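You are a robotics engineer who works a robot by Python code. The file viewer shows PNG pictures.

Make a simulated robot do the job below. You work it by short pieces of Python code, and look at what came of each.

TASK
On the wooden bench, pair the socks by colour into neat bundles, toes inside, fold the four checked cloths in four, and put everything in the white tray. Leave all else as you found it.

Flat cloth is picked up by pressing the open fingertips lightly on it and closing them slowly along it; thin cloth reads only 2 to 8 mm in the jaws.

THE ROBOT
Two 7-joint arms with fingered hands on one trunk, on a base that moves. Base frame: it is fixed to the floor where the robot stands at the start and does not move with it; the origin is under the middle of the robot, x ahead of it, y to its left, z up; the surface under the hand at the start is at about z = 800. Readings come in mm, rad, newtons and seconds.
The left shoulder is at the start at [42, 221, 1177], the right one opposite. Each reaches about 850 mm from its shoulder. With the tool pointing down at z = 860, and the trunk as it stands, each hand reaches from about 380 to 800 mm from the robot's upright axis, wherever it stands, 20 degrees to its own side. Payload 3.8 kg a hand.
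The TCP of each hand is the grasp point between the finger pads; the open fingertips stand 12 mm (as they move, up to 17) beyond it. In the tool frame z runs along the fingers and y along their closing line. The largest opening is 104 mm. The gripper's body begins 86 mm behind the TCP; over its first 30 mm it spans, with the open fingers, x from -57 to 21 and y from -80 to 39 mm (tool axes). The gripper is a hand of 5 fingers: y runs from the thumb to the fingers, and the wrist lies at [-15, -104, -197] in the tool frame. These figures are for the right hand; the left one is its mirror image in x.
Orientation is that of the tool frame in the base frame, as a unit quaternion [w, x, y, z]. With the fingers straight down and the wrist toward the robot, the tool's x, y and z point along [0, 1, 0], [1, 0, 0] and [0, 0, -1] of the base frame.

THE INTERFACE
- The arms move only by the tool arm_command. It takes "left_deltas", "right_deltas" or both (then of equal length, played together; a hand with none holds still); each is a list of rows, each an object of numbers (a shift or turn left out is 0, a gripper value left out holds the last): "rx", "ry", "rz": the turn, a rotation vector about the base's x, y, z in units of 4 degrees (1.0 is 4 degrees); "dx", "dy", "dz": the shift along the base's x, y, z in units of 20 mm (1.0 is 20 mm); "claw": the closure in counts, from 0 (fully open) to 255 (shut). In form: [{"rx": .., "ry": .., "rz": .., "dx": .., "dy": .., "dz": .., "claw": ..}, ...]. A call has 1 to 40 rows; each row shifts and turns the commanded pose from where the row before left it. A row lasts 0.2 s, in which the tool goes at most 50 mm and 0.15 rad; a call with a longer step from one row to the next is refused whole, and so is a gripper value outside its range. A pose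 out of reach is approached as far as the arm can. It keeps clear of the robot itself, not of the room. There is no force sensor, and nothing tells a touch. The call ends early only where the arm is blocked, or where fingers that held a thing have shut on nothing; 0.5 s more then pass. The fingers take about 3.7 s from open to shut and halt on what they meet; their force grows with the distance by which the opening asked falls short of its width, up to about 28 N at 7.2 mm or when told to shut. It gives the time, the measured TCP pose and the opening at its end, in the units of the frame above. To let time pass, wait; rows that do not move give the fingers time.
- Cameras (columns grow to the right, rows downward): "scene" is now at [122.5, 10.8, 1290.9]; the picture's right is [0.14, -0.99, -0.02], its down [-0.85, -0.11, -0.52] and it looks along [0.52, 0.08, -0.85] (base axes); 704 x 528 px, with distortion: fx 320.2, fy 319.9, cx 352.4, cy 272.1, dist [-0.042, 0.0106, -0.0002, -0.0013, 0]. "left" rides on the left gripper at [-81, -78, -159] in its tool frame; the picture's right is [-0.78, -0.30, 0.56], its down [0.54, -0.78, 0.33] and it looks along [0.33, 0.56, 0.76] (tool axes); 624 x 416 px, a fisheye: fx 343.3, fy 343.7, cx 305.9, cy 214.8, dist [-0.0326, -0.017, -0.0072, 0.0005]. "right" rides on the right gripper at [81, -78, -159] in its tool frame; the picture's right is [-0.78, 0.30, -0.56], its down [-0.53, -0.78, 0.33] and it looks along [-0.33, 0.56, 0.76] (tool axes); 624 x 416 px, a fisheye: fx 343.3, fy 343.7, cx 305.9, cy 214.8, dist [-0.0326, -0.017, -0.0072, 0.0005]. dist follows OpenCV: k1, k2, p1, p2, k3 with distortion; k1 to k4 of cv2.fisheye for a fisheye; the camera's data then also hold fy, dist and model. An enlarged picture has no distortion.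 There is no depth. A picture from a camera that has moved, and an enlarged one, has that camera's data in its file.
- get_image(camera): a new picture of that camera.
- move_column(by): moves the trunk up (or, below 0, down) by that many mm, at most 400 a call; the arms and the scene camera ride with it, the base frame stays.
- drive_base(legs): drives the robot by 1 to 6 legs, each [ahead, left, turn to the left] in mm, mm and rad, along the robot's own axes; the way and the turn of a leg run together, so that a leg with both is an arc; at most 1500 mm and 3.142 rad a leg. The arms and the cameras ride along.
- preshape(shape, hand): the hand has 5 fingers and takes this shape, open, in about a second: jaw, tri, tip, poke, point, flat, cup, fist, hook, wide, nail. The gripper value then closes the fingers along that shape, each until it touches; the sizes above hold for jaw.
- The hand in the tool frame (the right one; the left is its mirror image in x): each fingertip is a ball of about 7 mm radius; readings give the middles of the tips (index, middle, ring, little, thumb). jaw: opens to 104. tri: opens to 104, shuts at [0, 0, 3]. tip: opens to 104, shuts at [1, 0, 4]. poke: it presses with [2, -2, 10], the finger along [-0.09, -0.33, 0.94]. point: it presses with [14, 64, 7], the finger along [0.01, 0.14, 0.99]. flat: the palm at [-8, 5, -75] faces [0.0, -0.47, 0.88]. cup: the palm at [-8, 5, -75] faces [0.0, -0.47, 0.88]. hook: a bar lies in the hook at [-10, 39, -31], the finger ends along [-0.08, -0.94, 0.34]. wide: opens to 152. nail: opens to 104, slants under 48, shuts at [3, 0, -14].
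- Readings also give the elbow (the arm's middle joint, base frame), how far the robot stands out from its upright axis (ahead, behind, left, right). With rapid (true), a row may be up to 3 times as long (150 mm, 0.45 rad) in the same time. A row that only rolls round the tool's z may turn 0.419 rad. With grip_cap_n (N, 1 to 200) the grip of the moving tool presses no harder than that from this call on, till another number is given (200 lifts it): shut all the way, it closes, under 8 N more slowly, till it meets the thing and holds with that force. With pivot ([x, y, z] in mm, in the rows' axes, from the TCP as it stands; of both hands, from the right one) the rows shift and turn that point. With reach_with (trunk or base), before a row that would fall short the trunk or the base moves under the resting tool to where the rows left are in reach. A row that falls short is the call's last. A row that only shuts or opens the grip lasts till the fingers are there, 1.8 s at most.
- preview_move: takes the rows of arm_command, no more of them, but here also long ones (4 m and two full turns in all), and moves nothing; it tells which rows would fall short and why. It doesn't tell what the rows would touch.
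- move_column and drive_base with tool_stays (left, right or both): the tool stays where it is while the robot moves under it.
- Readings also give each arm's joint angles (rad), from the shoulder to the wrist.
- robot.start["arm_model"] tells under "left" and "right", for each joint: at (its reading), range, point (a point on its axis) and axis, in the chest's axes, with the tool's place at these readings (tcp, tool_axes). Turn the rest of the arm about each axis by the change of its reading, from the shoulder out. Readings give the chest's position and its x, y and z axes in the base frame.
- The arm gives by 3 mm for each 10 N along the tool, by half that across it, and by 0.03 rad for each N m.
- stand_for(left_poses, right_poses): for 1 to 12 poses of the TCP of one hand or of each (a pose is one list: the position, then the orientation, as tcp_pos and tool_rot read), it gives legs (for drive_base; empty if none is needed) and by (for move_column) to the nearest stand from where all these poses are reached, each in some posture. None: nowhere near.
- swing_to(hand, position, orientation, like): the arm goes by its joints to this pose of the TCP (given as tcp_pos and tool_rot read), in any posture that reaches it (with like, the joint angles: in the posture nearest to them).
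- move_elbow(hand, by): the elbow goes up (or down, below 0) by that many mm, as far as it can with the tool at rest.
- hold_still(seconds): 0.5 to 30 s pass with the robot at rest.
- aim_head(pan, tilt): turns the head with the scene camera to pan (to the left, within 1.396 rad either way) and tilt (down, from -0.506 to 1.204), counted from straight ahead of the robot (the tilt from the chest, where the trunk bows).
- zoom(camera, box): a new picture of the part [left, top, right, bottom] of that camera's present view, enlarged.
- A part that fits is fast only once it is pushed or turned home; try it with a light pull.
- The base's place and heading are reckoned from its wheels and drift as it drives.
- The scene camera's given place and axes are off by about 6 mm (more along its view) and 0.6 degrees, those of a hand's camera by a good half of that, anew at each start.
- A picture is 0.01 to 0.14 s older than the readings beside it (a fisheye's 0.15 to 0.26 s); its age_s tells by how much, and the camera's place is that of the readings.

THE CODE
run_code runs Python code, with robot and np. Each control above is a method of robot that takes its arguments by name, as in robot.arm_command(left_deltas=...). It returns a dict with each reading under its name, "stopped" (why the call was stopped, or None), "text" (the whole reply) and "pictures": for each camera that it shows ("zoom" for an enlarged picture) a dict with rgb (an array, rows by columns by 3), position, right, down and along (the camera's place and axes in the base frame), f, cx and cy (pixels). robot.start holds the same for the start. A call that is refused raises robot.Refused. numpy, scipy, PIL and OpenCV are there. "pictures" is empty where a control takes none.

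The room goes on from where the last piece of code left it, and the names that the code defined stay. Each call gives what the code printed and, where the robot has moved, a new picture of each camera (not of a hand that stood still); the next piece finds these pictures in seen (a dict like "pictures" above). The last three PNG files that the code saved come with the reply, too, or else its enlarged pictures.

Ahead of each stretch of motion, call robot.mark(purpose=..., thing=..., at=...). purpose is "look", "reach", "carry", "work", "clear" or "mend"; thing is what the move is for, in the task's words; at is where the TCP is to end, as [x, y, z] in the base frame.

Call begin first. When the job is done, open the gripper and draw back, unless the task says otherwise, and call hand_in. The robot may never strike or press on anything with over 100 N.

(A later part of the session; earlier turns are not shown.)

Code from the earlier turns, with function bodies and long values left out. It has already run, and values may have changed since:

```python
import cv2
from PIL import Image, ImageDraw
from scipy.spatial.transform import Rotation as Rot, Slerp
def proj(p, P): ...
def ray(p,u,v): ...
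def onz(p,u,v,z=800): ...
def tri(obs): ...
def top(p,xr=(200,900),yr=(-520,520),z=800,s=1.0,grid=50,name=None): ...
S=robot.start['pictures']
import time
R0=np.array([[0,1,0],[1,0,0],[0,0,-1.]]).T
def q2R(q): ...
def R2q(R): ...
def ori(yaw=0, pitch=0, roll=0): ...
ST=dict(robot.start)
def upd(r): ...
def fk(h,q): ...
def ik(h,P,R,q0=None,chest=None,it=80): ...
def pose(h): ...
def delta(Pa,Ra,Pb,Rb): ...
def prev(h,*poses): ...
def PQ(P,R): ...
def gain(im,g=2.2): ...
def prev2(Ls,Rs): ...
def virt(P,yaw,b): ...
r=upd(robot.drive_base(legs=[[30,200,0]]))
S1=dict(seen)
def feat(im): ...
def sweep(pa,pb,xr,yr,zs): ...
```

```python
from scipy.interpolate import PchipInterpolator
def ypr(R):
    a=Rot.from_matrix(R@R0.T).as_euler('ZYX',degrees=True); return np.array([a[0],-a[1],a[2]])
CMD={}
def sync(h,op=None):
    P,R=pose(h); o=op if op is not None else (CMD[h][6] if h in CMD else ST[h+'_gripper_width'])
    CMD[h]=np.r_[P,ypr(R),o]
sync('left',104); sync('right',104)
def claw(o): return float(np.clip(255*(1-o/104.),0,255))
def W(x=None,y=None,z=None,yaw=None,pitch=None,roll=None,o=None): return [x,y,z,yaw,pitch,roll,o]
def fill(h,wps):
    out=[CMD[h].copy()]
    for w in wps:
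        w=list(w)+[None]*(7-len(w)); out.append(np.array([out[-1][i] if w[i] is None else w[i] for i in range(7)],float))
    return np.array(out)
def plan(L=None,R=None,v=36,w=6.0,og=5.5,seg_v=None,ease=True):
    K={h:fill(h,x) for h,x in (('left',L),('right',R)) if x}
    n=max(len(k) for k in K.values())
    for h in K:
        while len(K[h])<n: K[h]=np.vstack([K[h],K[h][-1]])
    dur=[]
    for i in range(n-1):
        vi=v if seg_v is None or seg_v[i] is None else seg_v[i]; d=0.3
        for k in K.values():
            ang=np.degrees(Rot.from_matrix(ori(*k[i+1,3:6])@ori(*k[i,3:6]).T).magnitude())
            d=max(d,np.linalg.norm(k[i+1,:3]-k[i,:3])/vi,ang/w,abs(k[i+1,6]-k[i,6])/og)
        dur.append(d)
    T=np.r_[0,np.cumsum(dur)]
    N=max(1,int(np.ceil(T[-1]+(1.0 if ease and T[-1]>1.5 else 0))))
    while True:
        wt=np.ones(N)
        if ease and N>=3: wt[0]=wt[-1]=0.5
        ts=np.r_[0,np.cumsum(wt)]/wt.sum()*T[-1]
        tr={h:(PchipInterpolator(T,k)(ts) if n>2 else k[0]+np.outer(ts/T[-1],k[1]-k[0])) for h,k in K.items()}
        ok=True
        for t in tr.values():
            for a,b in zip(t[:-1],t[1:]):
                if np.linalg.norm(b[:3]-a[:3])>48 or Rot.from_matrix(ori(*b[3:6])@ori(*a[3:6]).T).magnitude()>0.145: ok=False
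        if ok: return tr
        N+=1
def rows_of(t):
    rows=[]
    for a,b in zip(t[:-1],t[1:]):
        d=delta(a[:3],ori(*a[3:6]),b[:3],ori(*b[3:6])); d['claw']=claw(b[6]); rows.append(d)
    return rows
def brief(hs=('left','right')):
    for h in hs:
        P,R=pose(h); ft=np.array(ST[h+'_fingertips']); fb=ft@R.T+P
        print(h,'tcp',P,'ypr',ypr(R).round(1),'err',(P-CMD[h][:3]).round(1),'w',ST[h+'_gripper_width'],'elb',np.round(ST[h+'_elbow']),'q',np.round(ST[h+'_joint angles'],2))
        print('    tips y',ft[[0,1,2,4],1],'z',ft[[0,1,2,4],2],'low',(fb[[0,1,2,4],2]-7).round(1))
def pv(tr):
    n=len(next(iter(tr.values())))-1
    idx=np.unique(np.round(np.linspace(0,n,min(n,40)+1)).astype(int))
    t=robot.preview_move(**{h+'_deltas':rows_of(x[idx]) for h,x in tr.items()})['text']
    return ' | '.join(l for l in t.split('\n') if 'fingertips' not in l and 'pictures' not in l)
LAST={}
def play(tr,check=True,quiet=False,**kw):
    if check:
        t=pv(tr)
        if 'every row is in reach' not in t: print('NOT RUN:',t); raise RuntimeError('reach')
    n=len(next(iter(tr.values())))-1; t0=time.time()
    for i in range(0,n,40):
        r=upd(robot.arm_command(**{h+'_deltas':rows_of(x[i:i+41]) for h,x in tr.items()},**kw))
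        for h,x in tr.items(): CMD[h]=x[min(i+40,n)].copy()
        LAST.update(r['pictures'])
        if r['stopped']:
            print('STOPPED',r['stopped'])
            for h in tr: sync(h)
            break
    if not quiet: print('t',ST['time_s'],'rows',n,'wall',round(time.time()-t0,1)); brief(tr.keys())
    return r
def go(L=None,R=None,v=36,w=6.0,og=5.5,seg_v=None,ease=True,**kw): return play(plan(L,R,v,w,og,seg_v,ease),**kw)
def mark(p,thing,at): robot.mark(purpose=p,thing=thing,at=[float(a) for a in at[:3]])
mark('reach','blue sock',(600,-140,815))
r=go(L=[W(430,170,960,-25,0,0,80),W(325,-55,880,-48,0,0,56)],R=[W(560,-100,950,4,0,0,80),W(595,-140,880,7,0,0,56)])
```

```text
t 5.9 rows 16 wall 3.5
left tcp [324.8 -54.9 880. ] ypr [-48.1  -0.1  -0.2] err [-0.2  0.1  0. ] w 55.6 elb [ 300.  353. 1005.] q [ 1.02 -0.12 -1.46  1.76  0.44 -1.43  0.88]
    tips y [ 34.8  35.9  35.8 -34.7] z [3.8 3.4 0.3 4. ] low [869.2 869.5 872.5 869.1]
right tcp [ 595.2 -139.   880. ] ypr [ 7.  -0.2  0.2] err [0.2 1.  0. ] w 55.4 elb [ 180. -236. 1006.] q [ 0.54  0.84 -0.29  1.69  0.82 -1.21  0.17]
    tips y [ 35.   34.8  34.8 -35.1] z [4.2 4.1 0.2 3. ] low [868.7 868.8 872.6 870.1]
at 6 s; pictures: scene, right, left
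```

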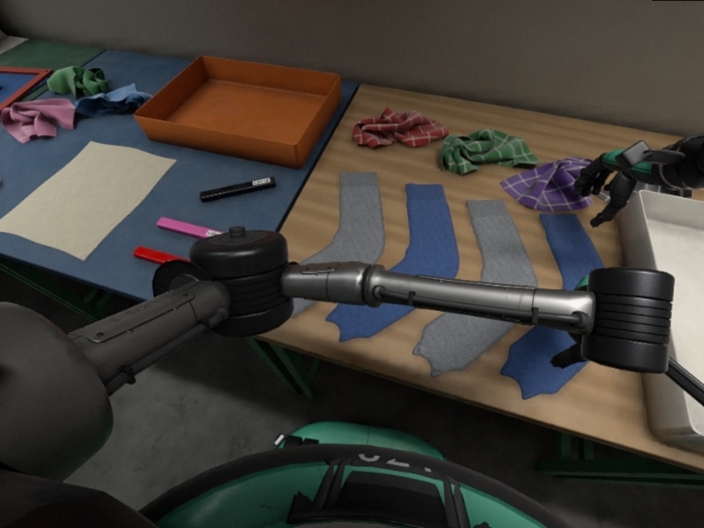

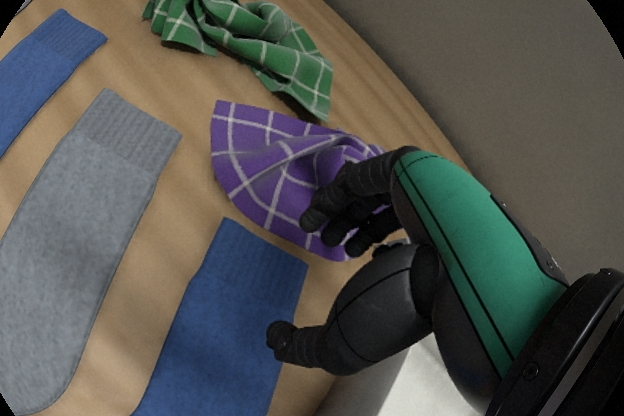

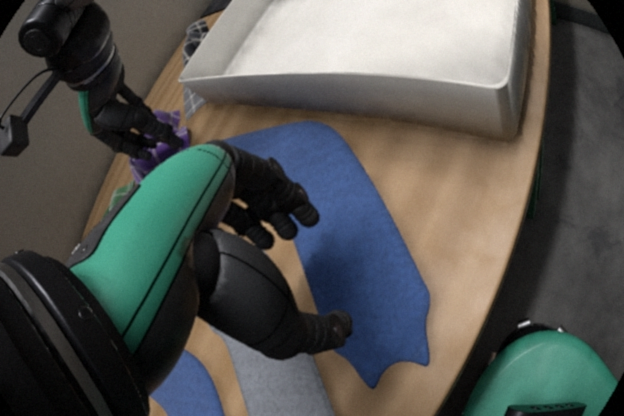

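```python
S2=dict(seen)
def tipsB(h):
    P,R=pose(h); return np.array(ST[h+'_fingertips'])@R.T+P
def zm(cam,box): return robot.zoom(camera=cam,box=[int(b) for b in box])['pictures']['zoom']
def over(p,pts,name=None,rad=7):
    im=np.ascontiguousarray(p['rgb']).copy()
    for X in pts:
        u,v=proj(p,X); d=np.dot(np.array(X)-p['position'],p['along'])
        cv2.circle(im,(int(round(u)),int(round(v))),max(2,int(rad*p['f']/d)),(255,255,0),1)
    if name: Image.fromarray(im).save(name)
    return im
zr=zm('right',[190,170,400,380]); zl=zm('left',[230,180,450,400])
a=over({**zr,'rgb':gain(zr['rgb'],1.6)},tipsB('right')); b=over({**zl,'rgb':gain(zl['rgb'],1.6)},tipsB('left'))
Image.fromarray(np.hstack([a,b])).save('a.png')
print('right');sweep(S1['right'],S2['right'],(560,730),(-130,70),[790,800,810,820])
a=top(S2['right'],(450,800),(-280,120),805,1.5); b=top(S2['left'],(200,550),(-280,120),805,1.5)
Image.fromarray(np.hstack([a,b])).save('b.png')
```

```text
right
790 0.995 shift x,y 3 -11
800 0.995 shift x,y 3 -7
810 0.992 shift x,y 2 -3
820 0.985 shift x,y 1 1
at 6 s; pictures: a.png, b.png
```

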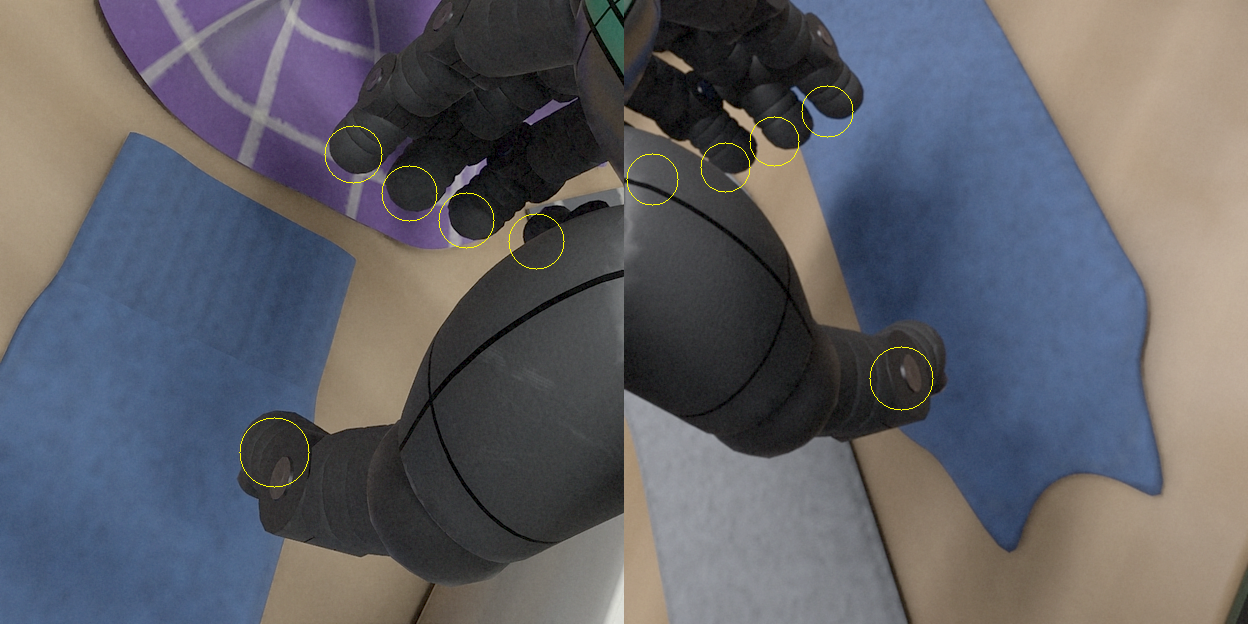

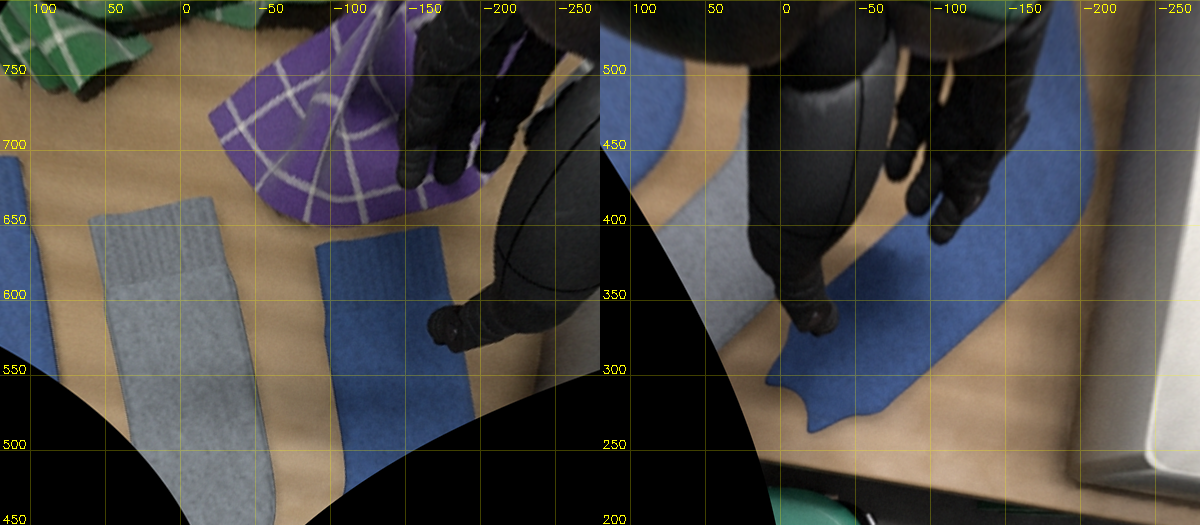

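```python
r=go(L=[W(314,-46,845,-47),W(z=824)],R=[W(598,-132,845,8),W(z=824)],seg_v=[25,8])
S3=dict(r['pictures'])
zr=zm('right',[190,170,400,380]); zl=zm('left',[230,180,450,400])
Image.fromarray(np.hstack([gain(zr['rgb'],1.6),gain(zl['rgb'],1.6)])).save('a.png')
print('right');sweep(S2['right'],S3['right'],(560,700),(-120,70),[795,800,805,810,815])
print('left');sweep(S2['left'],S3['left'],(230,330),(-180,-60),[795,800,805,810,815])
```

```text
t 7.3 rows 6 wall 2.1
left tcp [314.  -45.7 823.8] ypr [-47.    0.   -0.3] err [ 0.   0.3 -0.2] w 55.6 elb [294. 367. 991.] q [ 0.98 -0.07 -1.57  1.74  0.37 -1.34  0.96]
    tips y [ 34.8  35.9  35.8 -36.2] z [3.8 3.4 0.3 3.4] low [813.  813.4 816.4 813.4]
right tcp [ 597.9 -131.3  824.2] ypr [ 7.9 -0.3  0.2] err [-0.1  0.7  0.2] w 55.6 elb [ 176. -224.  989.] q [ 0.49  0.78 -0.34  1.61  0.77 -1.1   0.14]
    tips y [ 35.   34.8  34.8 -35.1] z [4.2 4.1 0.2 3. ] low [812.8 812.9 816.7 814.4]
right
Traceback (most recent call last):
  File "code12", line 6, in <module>
    print('right');sweep(S2['right'],S3['right'],(560,700),(-120,70),[795,800,805,810,815])
                                     ~~^^^^^^^^^
KeyError: 'right'
at 7 s; pictures: scene, right, left, a.png
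```

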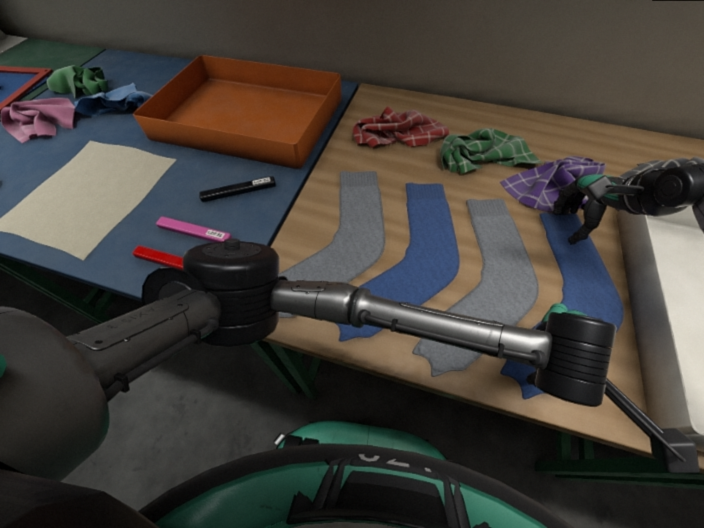

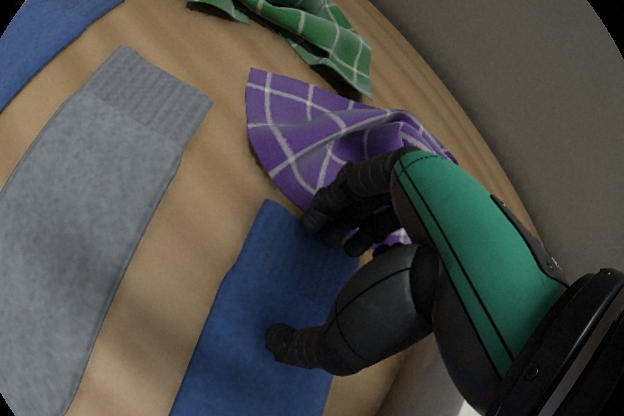

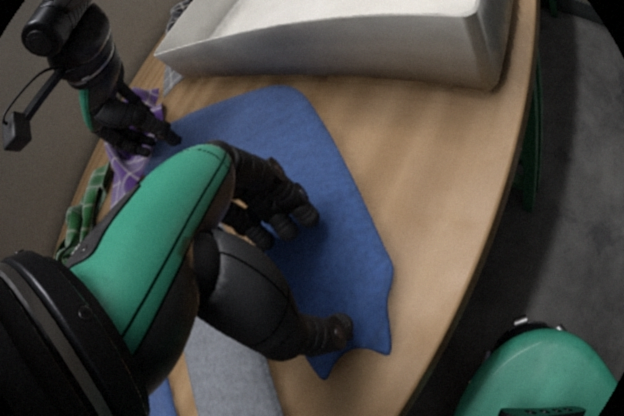

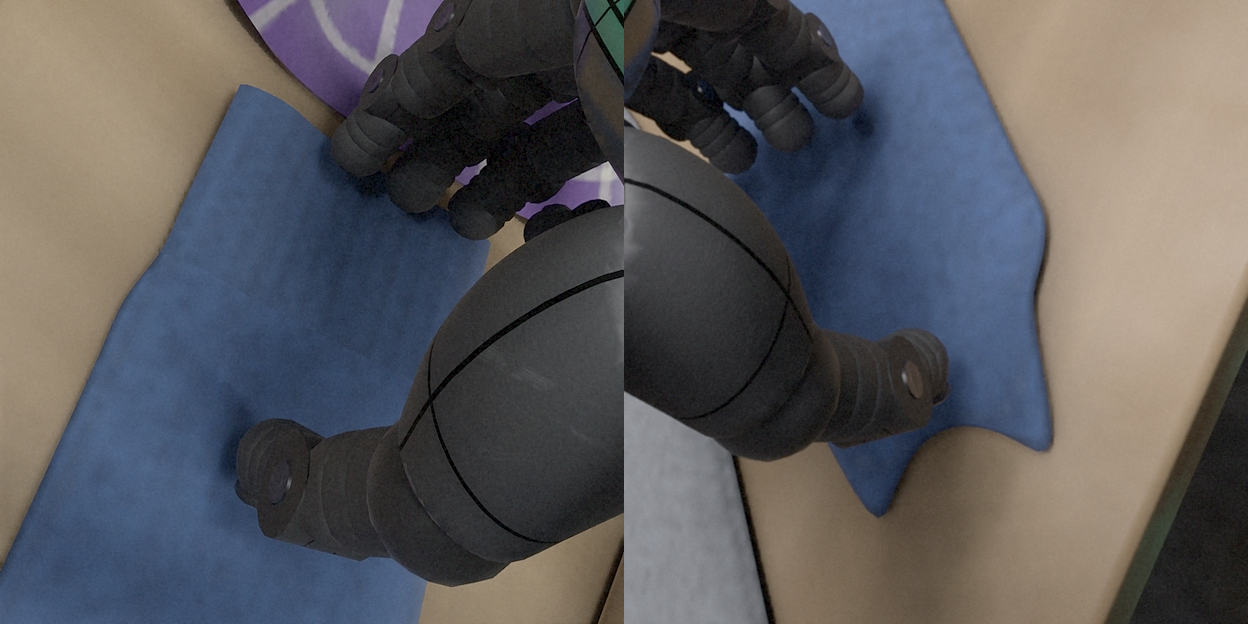

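```python
S3=dict(seen)
def sweep(pa,pb,xr,yr,zs,s=2):
    for z in zs:
        a=top(pa,xr,yr,z,s=s,grid=0); b=top(pb,xr,yr,z,s=s,grid=0)
        fa=feat(a)[...,0]; fb=feat(b)[...,0]
        m=12*s; res=cv2.matchTemplate(fa,fb[m:-m,m:-m],cv2.TM_CCOEFF_NORMED)
        _,mx,_,loc=cv2.minMaxLoc(res); print(z,round(mx,3),'shift x,y',-(loc[1]-m)/s,-(loc[0]-m)/s)
print('right');sweep(S2['right'],S3['right'],(560,700),(-110,70),[795,800,805,810,815])
print('left');sweep(S2['left'],S3['left'],(240,330),(-170,-60),[795,800,805,810,815])
```

```text
right
795 0.986 shift x,y -3.5 0.5
800 0.991 shift x,y -2.5 0.5
805 0.994 shift x,y -1.5 0.0
810 0.997 shift x,y -0.5 0.0
815 0.996 shift x,y 0.5 0.0
left
795 0.999 shift x,y -1.0 -1.5
800 0.999 shift x,y 0.0 -2.0
805 0.999 shift x,y 0.5 -2.0
810 0.999 shift x,y 1.0 -2.0
815 0.999 shift x,y 4.0 -5.0
at 7 s; pictures: none, as the robot has not moved
```

```python
r=go(L=[W(z=814)],R=[W(z=817)],v=4)
def hz(name='a.png',g=1.6):
    zr=zm('right',[170,150,420,400]); zl=zm('left',[200,150,450,400])
    Image.fromarray(np.hstack([gain(zl['rgb'],g),gain(zr['rgb'],g)])).save(name); return zl,zr
hz();
```

```text
t 8.6 rows 4 wall 4.8
left tcp [313.7 -45.4 813.9] ypr [-47.    0.   -0.3] err [-0.3  0.6 -0.1] w 55.6 elb [291. 368. 987.] q [ 0.97 -0.07 -1.59  1.73  0.35 -1.31  0.97]
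    tips y [ 34.8  35.9  35.8 -36.2] z [3.8 3.4 0.3 3.4] low [803.1 803.5 806.5 803.5]
right tcp [ 597.8 -131.7  817.5] ypr [ 7.7 -0.2  0.2] err [-0.2  0.3  0.5] w 55.6 elb [ 175. -223.  987.] q [ 0.48  0.78 -0.34  1.6   0.76 -1.08  0.14]
    tips y [ 35.   34.8  34.8 -35.1] z [4.2 4.1 0.2 3. ] low [806.2 806.3 810.1 807.6]
at 9 s; pictures: scene, right, left, a.png
```

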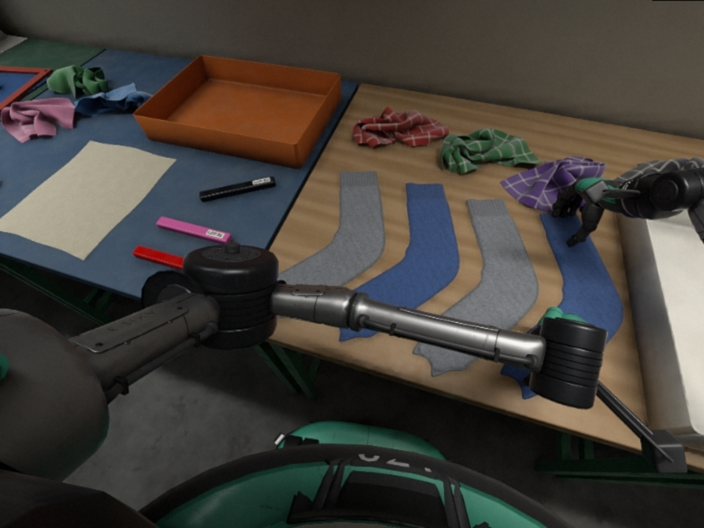

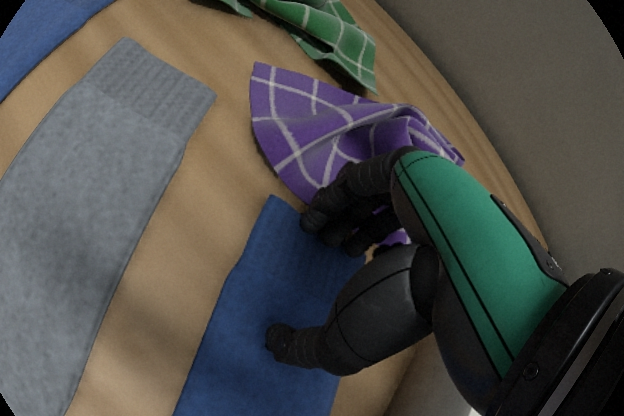

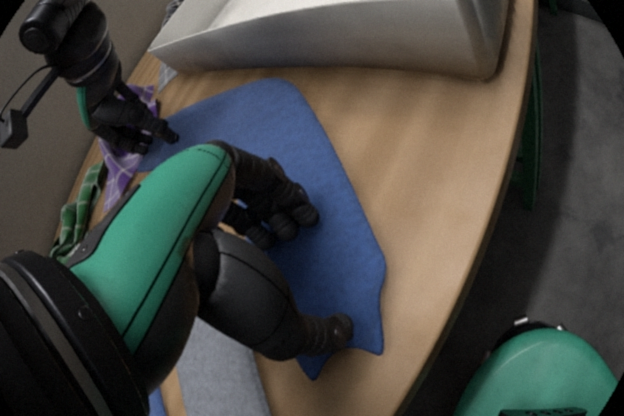

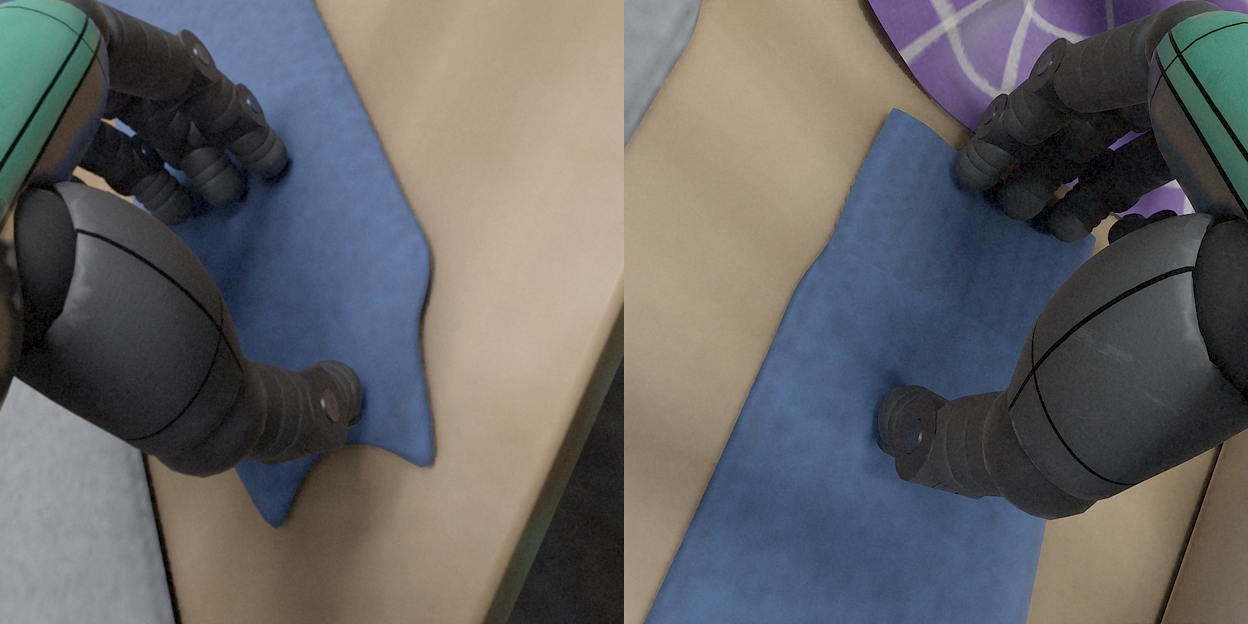

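```python
r=go(L=[W(z=810)],R=[W(z=813)],v=2.5)
hz();
```

```text
t 9.6 rows 3 wall 6.5
left tcp [313.4 -45.7 811.8] ypr [-47.    0.3  -0.2] err [-0.6  0.3  1.8] w 55.6 elb [290. 368. 987.] q [ 0.97 -0.07 -1.59  1.72  0.34 -1.31  0.97]
    tips y [ 34.8  35.9  35.8 -36.2] z [3.8 3.4 0.3 3.4] low [801.2 801.5 804.6 801.2]
right tcp [ 598.1 -130.9  816.7] ypr [7.9 0.2 0.2] err [0.1 1.1 3.7] w 55.4 elb [ 174. -223.  986.] q [ 0.48  0.78 -0.34  1.6   0.76 -1.07  0.14]
    tips y [ 34.2  34.8  34.8 -35.1] z [4.4 4.1 0.2 3. ] low [805.4 805.7 809.5 806.6]
at 10 s; pictures: scene, a.png
```

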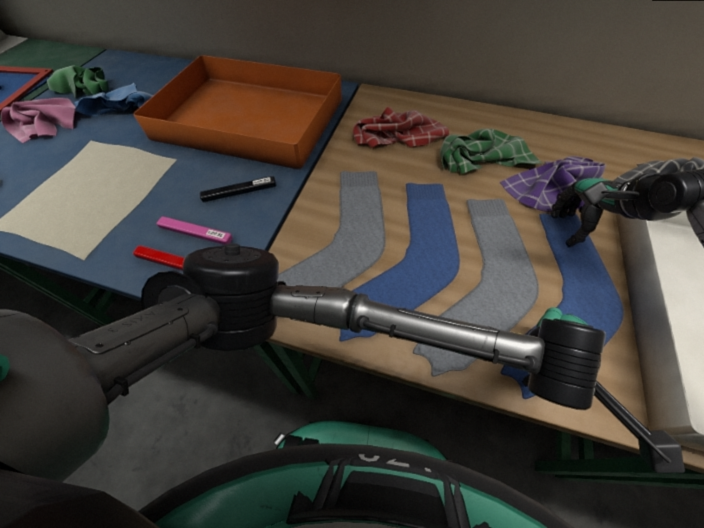

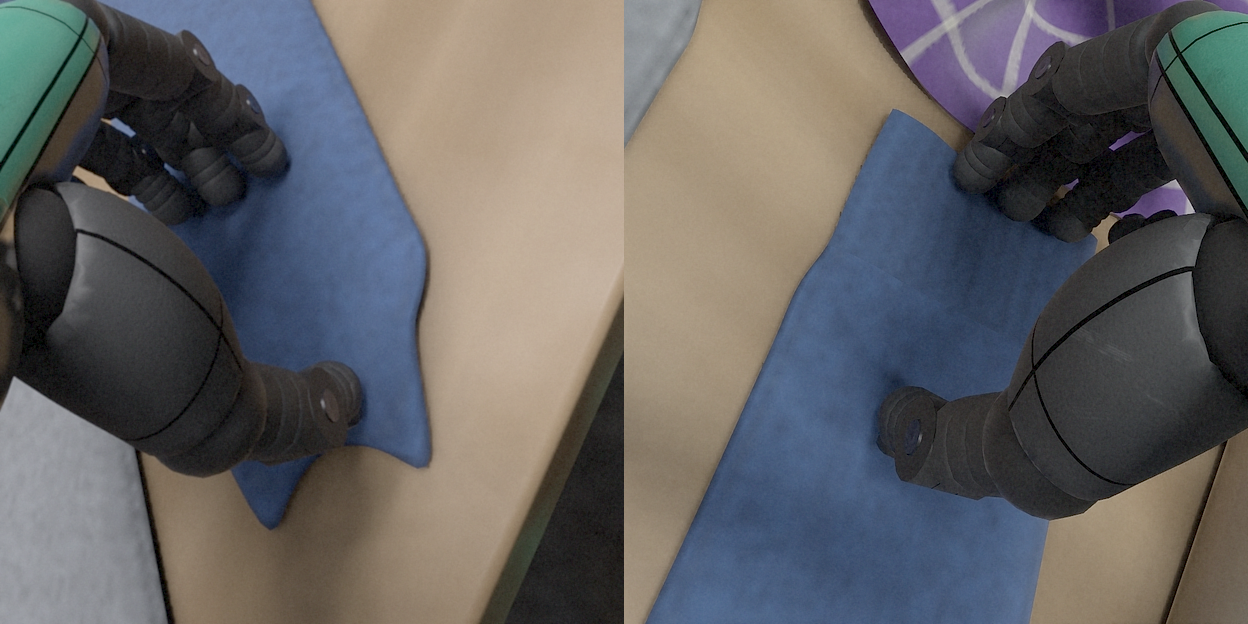

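```python
r=go(L=[W(z=810,o=40),W(o=0)],R=[W(z=814.5,o=40),W(o=0)],og=4.5,ease=False)
hz();
```

```text
t 14.9 rows 13 wall 42.7
left tcp [313.3 -45.8 812.2] ypr [-47.    0.1  -0.3] err [-0.7  0.2  2.2] w 4.6 elb [290. 368. 987.] q [ 0.97 -0.06 -1.59  1.72  0.34 -1.31  0.97]
    tips y [11.8  8.3  5.  -0.7] z [4.1 2.3 0.2 0.2] low [801.1 802.9 804.9 805. ]
right tcp [ 597.9 -131.1  816.9] ypr [8.2 0.1 0.1] err [-0.1  0.9  2.4] w 0.0 elb [ 175. -223.  987.] q [ 0.48  0.78 -0.34  1.6   0.77 -1.07  0.13]
    tips y [5.8 0.8 0.2 0.6] z [ 5.4  4.  -0.1  2.3] low [804.5 805.9 810.  807.6]
at 15 s; pictures: scene, right, left, a.png
```

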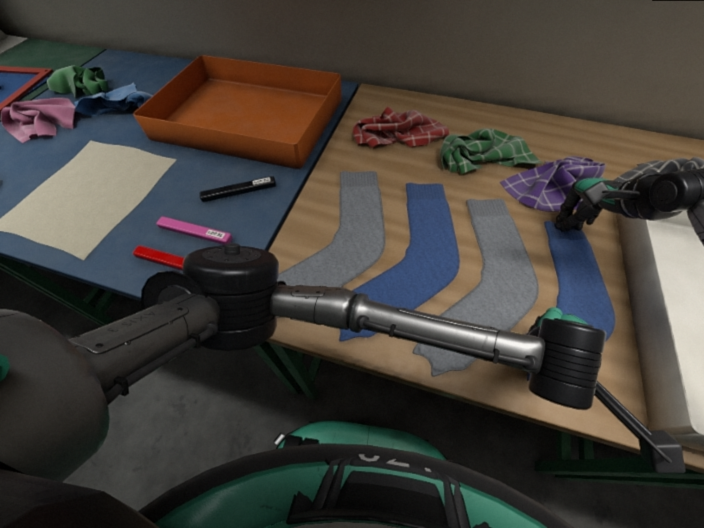

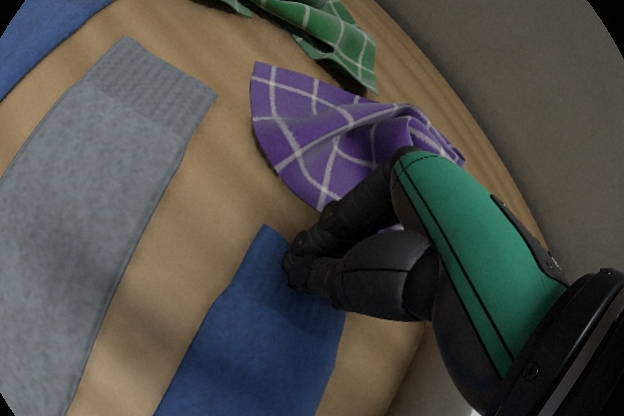

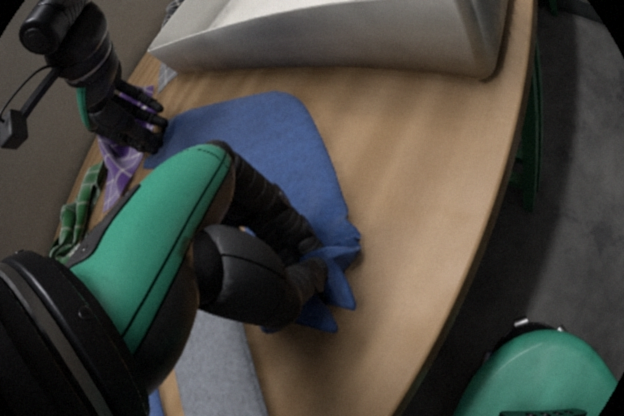

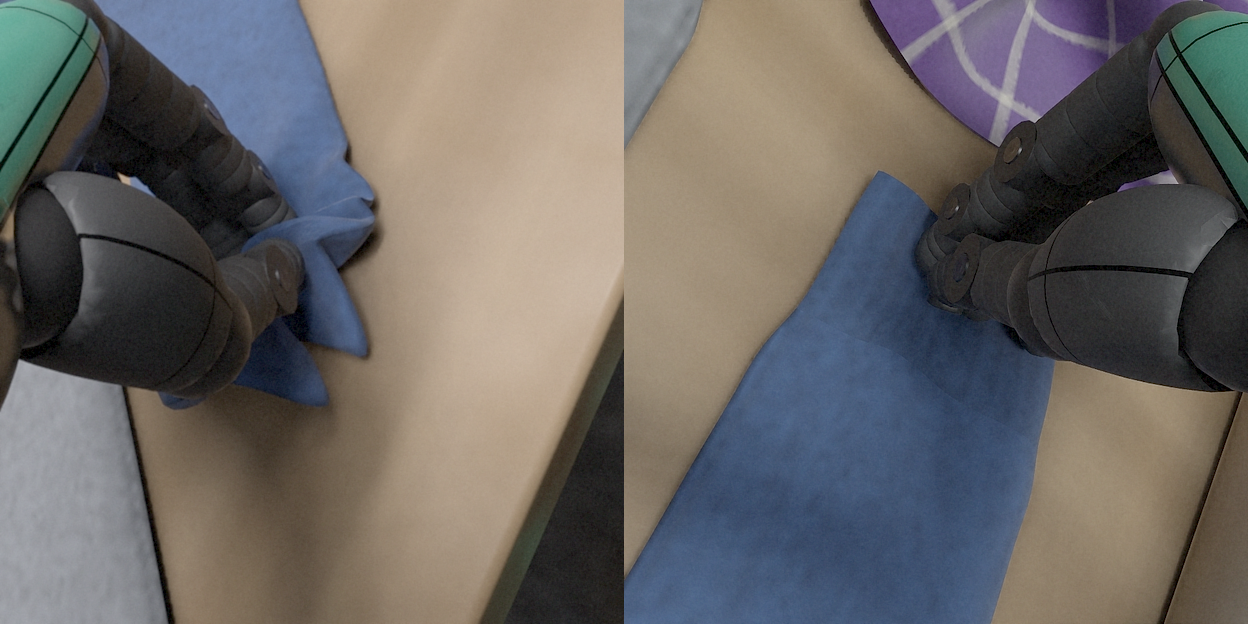

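```python
S4=dict(seen)
a=top(S4['right'],(430,730),(-260,40),809,2); b=top(S4['scene'],(430,730),(-260,40),805,2)
Image.fromarray(np.hstack([a,b])).save('b.png')
```

```text
at 15 s; pictures: b.png
```

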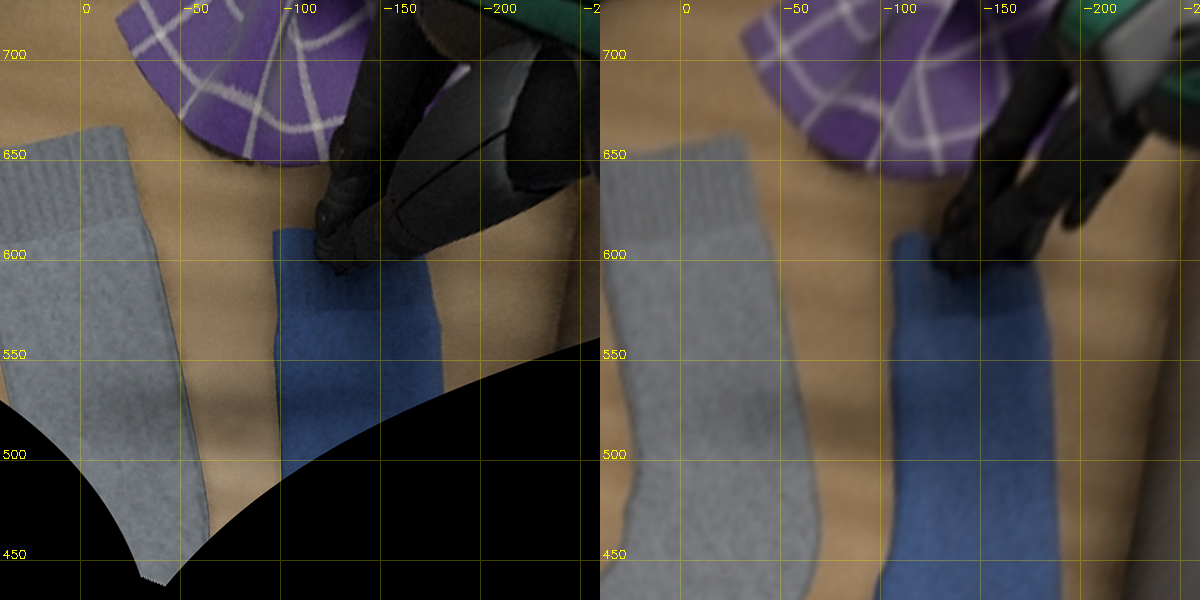

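```python
mark('mend','blue sock cuff',(573,-132,814))
r=go(R=[W(z=828,o=8),W(573,-132,830,3,1.5,0,56),W(z=814)],seg_v=[10,20,8])
```

```text
t 18.0 rows 14 wall 29.4
right tcp [ 572.9 -131.4  816.8] ypr [3.1 1.4 0. ] err [-0.1  0.6  2.8] w 54.5 elb [ 147. -233.  984.] q [ 0.35  0.82 -0.28  1.74  0.68 -1.06  0.3 ]
    tips y [ 35.2  36.   34.8 -35.8] z [ 4.2  3.8 -0.1  2.9] low [806.5 806.9 810.7 806. ]
at 18 s; pictures: scene, right
```

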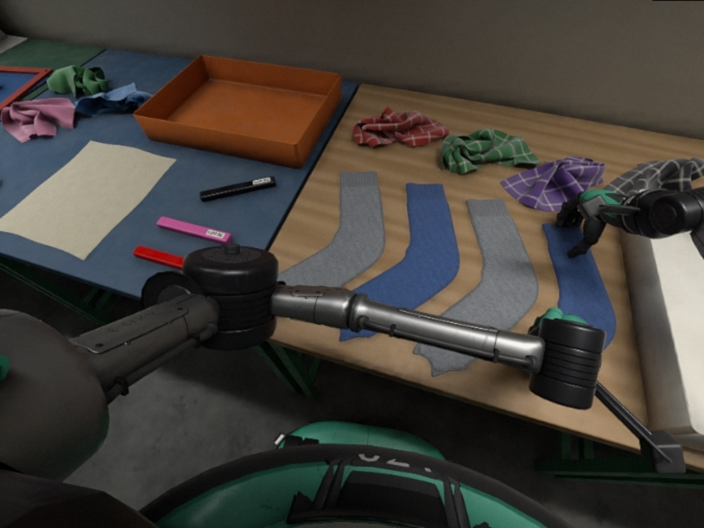

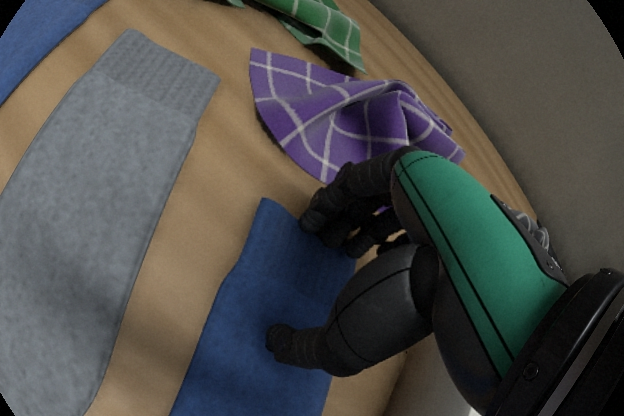

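```python
r=go(R=[W(o=0)],og=4.5,ease=False)
hz();
```

```text
t 22.2 rows 13 wall 36.8
right tcp [ 572.4 -131.2  816.1] ypr [ 3.1  1.5 -0. ] err [-0.6  0.8  2.1] w 8.1 elb [ 146. -233.  984.] q [ 0.35  0.82 -0.28  1.74  0.67 -1.06  0.3 ]
    tips y [12.6  9.5  7.6  1.1] z [ 3.4  3.1  0.  -2.6] low [806.  806.2 809.3 811.7]
at 22 s; pictures: scene, right, a.png
```

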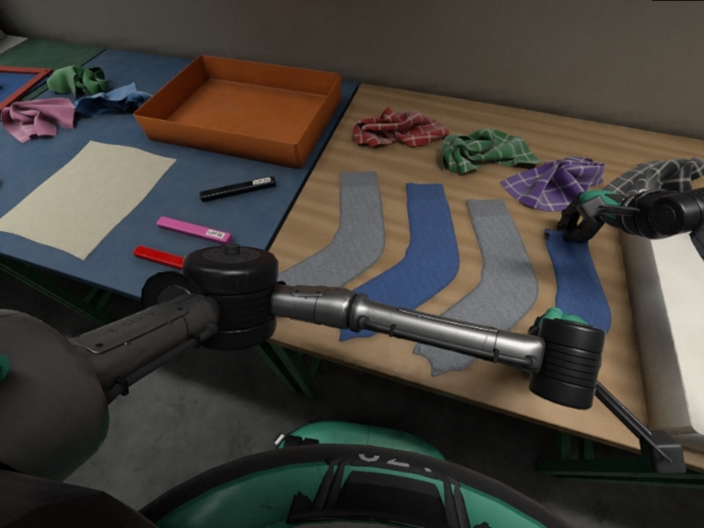

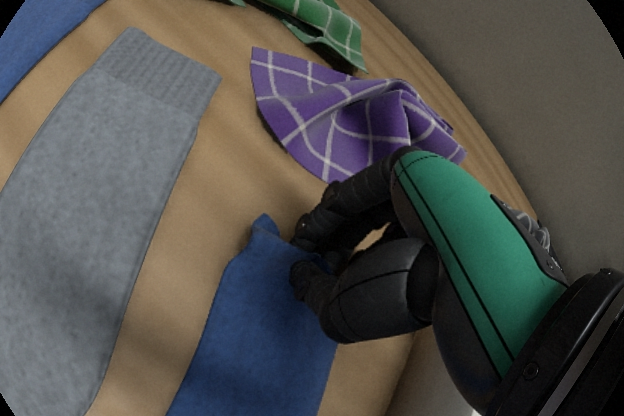

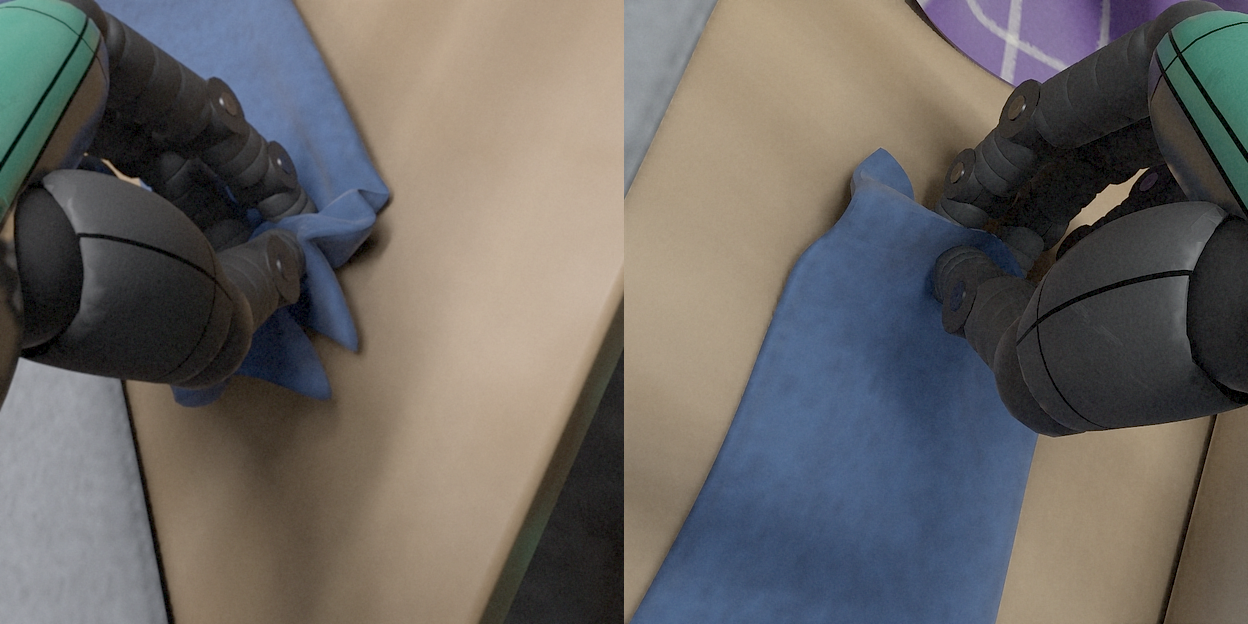

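```python
mark('carry','blue sock',(622,141,822))
r=go(L=[W(322,-50,870,-47,0),W(338,0,950),W(362,125,960)],R=[W(568,-128,875,3,1),W(578,-72,955,5,0),W(600,57,965,7,0)],v=28)
```

```text
t 25.1 rows 12 wall 26.0
left tcp [362.2 125.3 959.9] ypr [-46.9  -0.1  -0.3] err [ 0.2  0.3 -0.1] w 2.2 elb [ 326.  533. 1088.] q [ 1.32  0.51 -1.35  2.3   0.85 -1.4   0.9 ]
    tips y [11.6  7.1  3.3  1.1] z [ 4.4  3.6 -0.2 -1.3] low [948.5 949.2 952.9 954.2]
right tcp [600.4  57.5 965.2] ypr [ 7. -0.  0.] err [0.4 0.5 0.2] w 5.4 elb [ 272. -150. 1004.] q [ 0.88  0.5  -0.58  1.81  0.54 -1.58  0.52]
    tips y [11.5  8.7  4.9  1.2] z [ 4.1  3.3  0.3 -0.4] low [954.1 954.9 957.9 958.6]
at 25 s; pictures: scene, right, left
```

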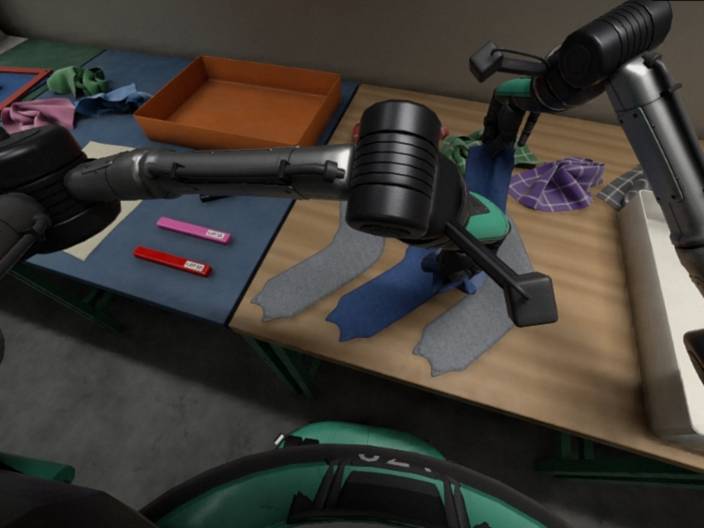

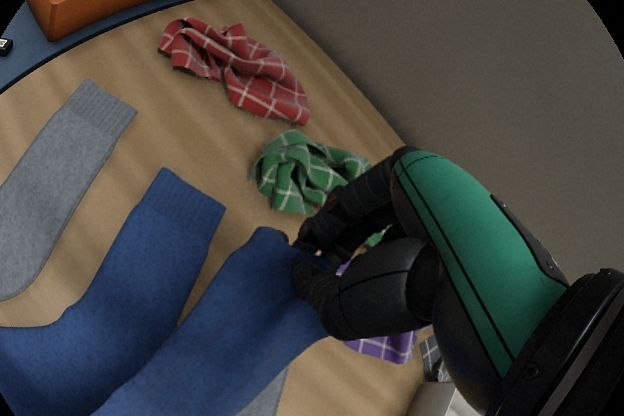

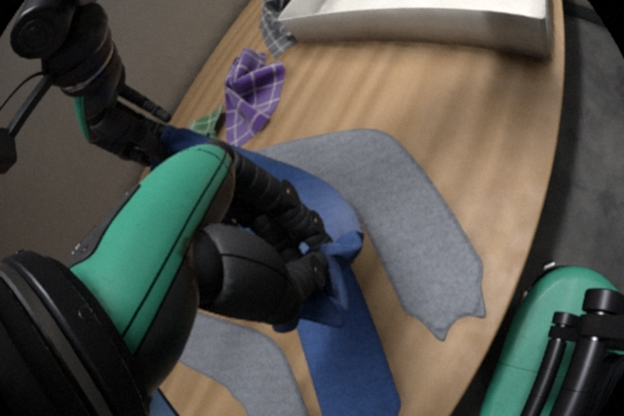

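```python
zl=zm('left',[140,80,440,380]); zs=zm('scene',[380,120,600,320])
S5=dict(seen)
im=gain(zl['rgb'],1.5).copy()
for X in [(480,67,805),(480,67,850),(480,67,880),(480,95,850),(480,40,880)]:
    u,v=proj(zl,X); cv2.circle(im,(int(u),int(v)),3,(255,255,0),1); cv2.putText(im,str(X),(int(u)+4,int(v)),0,0.4,(255,255,0))
Image.fromarray(im).save('a.png'); Image.fromarray(gain(zs['rgb'],1.5)).save('b.png')
```

```text
at 26 s; pictures: a.png, b.png
```

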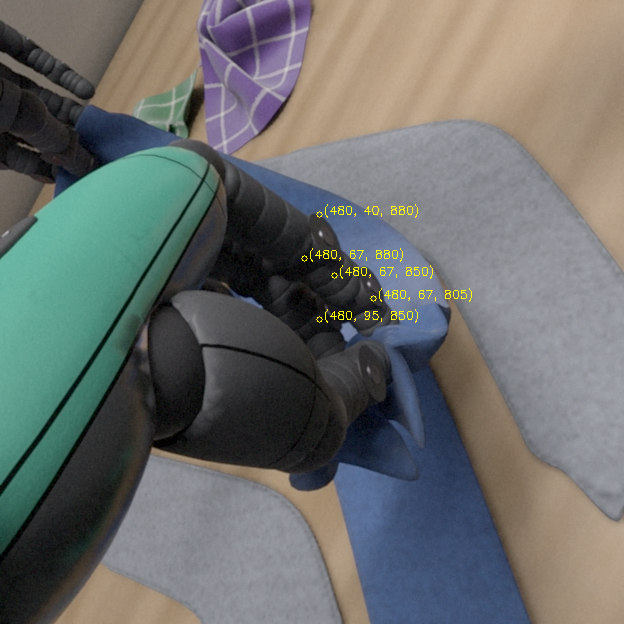

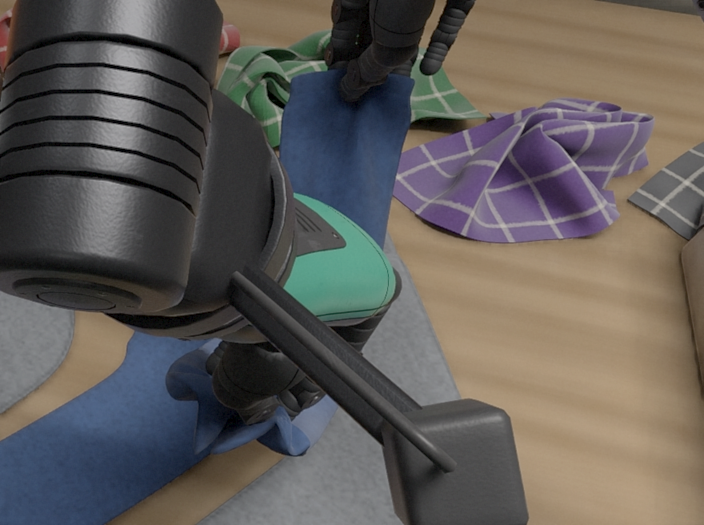

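```python
r=go(L=[W(374,150,912),W(381,188,865),W(384,209,823)],R=[W(612,82,916),W(619,120,869),W(622,141,827)],v=20)
top(robot.get_image(camera='scene')['pictures']['scene'],(250,750),(-50,450),807,1.5,name='b.png');
```

```text
t 28.2 rows 10 wall 35.8
left tcp [383.7 209.4 823.3] ypr [-47.    0.1  -0. ] err [-0.3  0.4  0.3] w 2.2 elb [ 251.  616. 1057.] q [ 1.08  0.84 -1.53  2.26  0.58 -1.    0.74]
    tips y [11.6  7.1  3.3  1.1] z [ 4.4  3.6 -0.2 -1.3] low [811.9 812.7 816.5 817.6]
right tcp [621.8 141.6 827.4] ypr [6.9 0.1 0.2] err [-0.2  0.6  0.4] w 5.4 elb [268. -91. 970.] q [ 0.8   0.3  -0.79  1.5   0.31 -1.28  0.63]
    tips y [11.5  8.7  4.9  1.2] z [ 4.1  3.3  0.3 -0.4] low [816.3 817.1 820.  820.8]
at 28 s; pictures: scene, right, left, b.png
```

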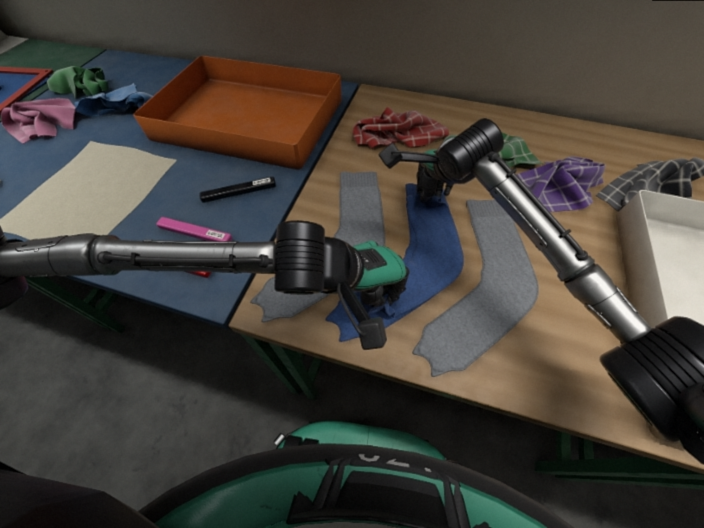

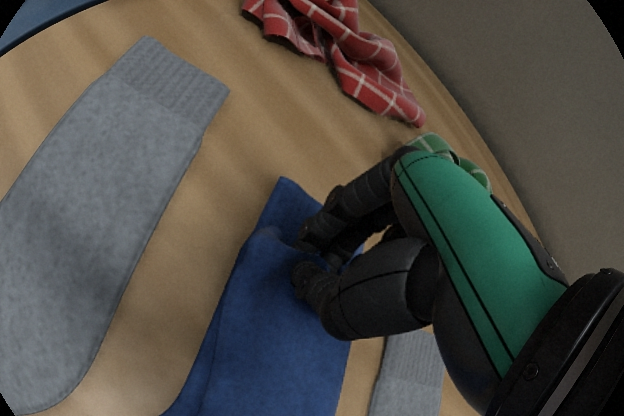

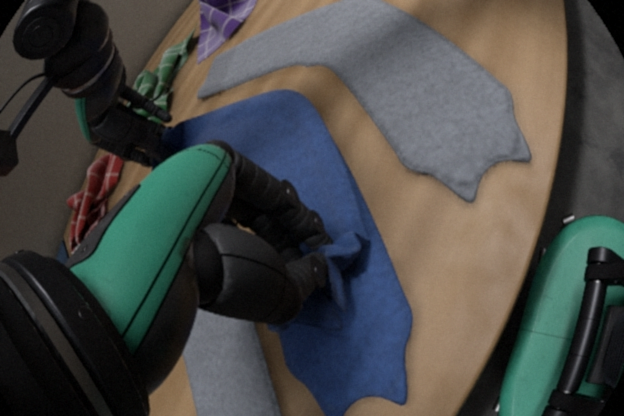

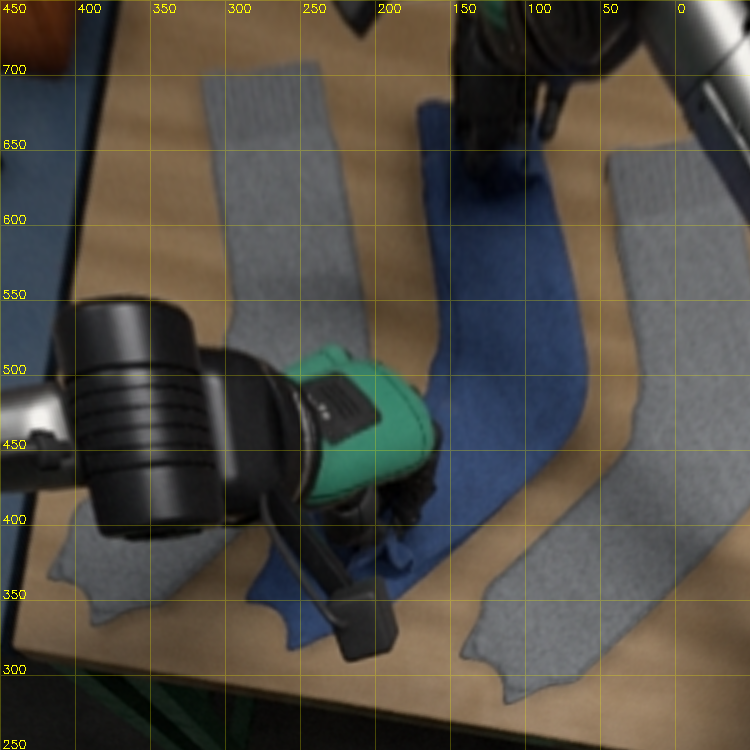

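```python
mark('clear','blue sock',(655,144,832))
r=go(L=[W(374,220,821,o=28),W(361,234,828,o=60)],R=[W(636,143,825,o=28),W(655,145,832,o=60)],og=5.0,ease=False)
hz();
```

```text
t 31.1 rows 12 wall 28.3
left tcp [361.2 234.8 828.5] ypr [-46.9   0.1  -0. ] err [0.2 0.8 0.5] w 59.1 elb [ 228.  640. 1067.] q [ 1.05  0.96 -1.53  2.37  0.56 -0.98  0.75]
    tips y [ 37.2  37.6  37.3 -37.1] z [ 4.1  4.  -0.4  3.3] low [817.5 817.6 821.9 818.1]
right tcp [655.3 146.1 832.9] ypr [6.9 0.1 0.2] err [0.3 1.1 0.9] w 59.1 elb [287. -72. 985.] q [ 0.88  0.23 -0.78  1.34  0.33 -1.23  0.58]
    tips y [ 37.5  37.4  37.3 -37.9] z [4.4 3.3 0.6 2.1] low [821.6 822.6 825.2 823.7]
at 31 s; pictures: scene, right, left, a.png
```

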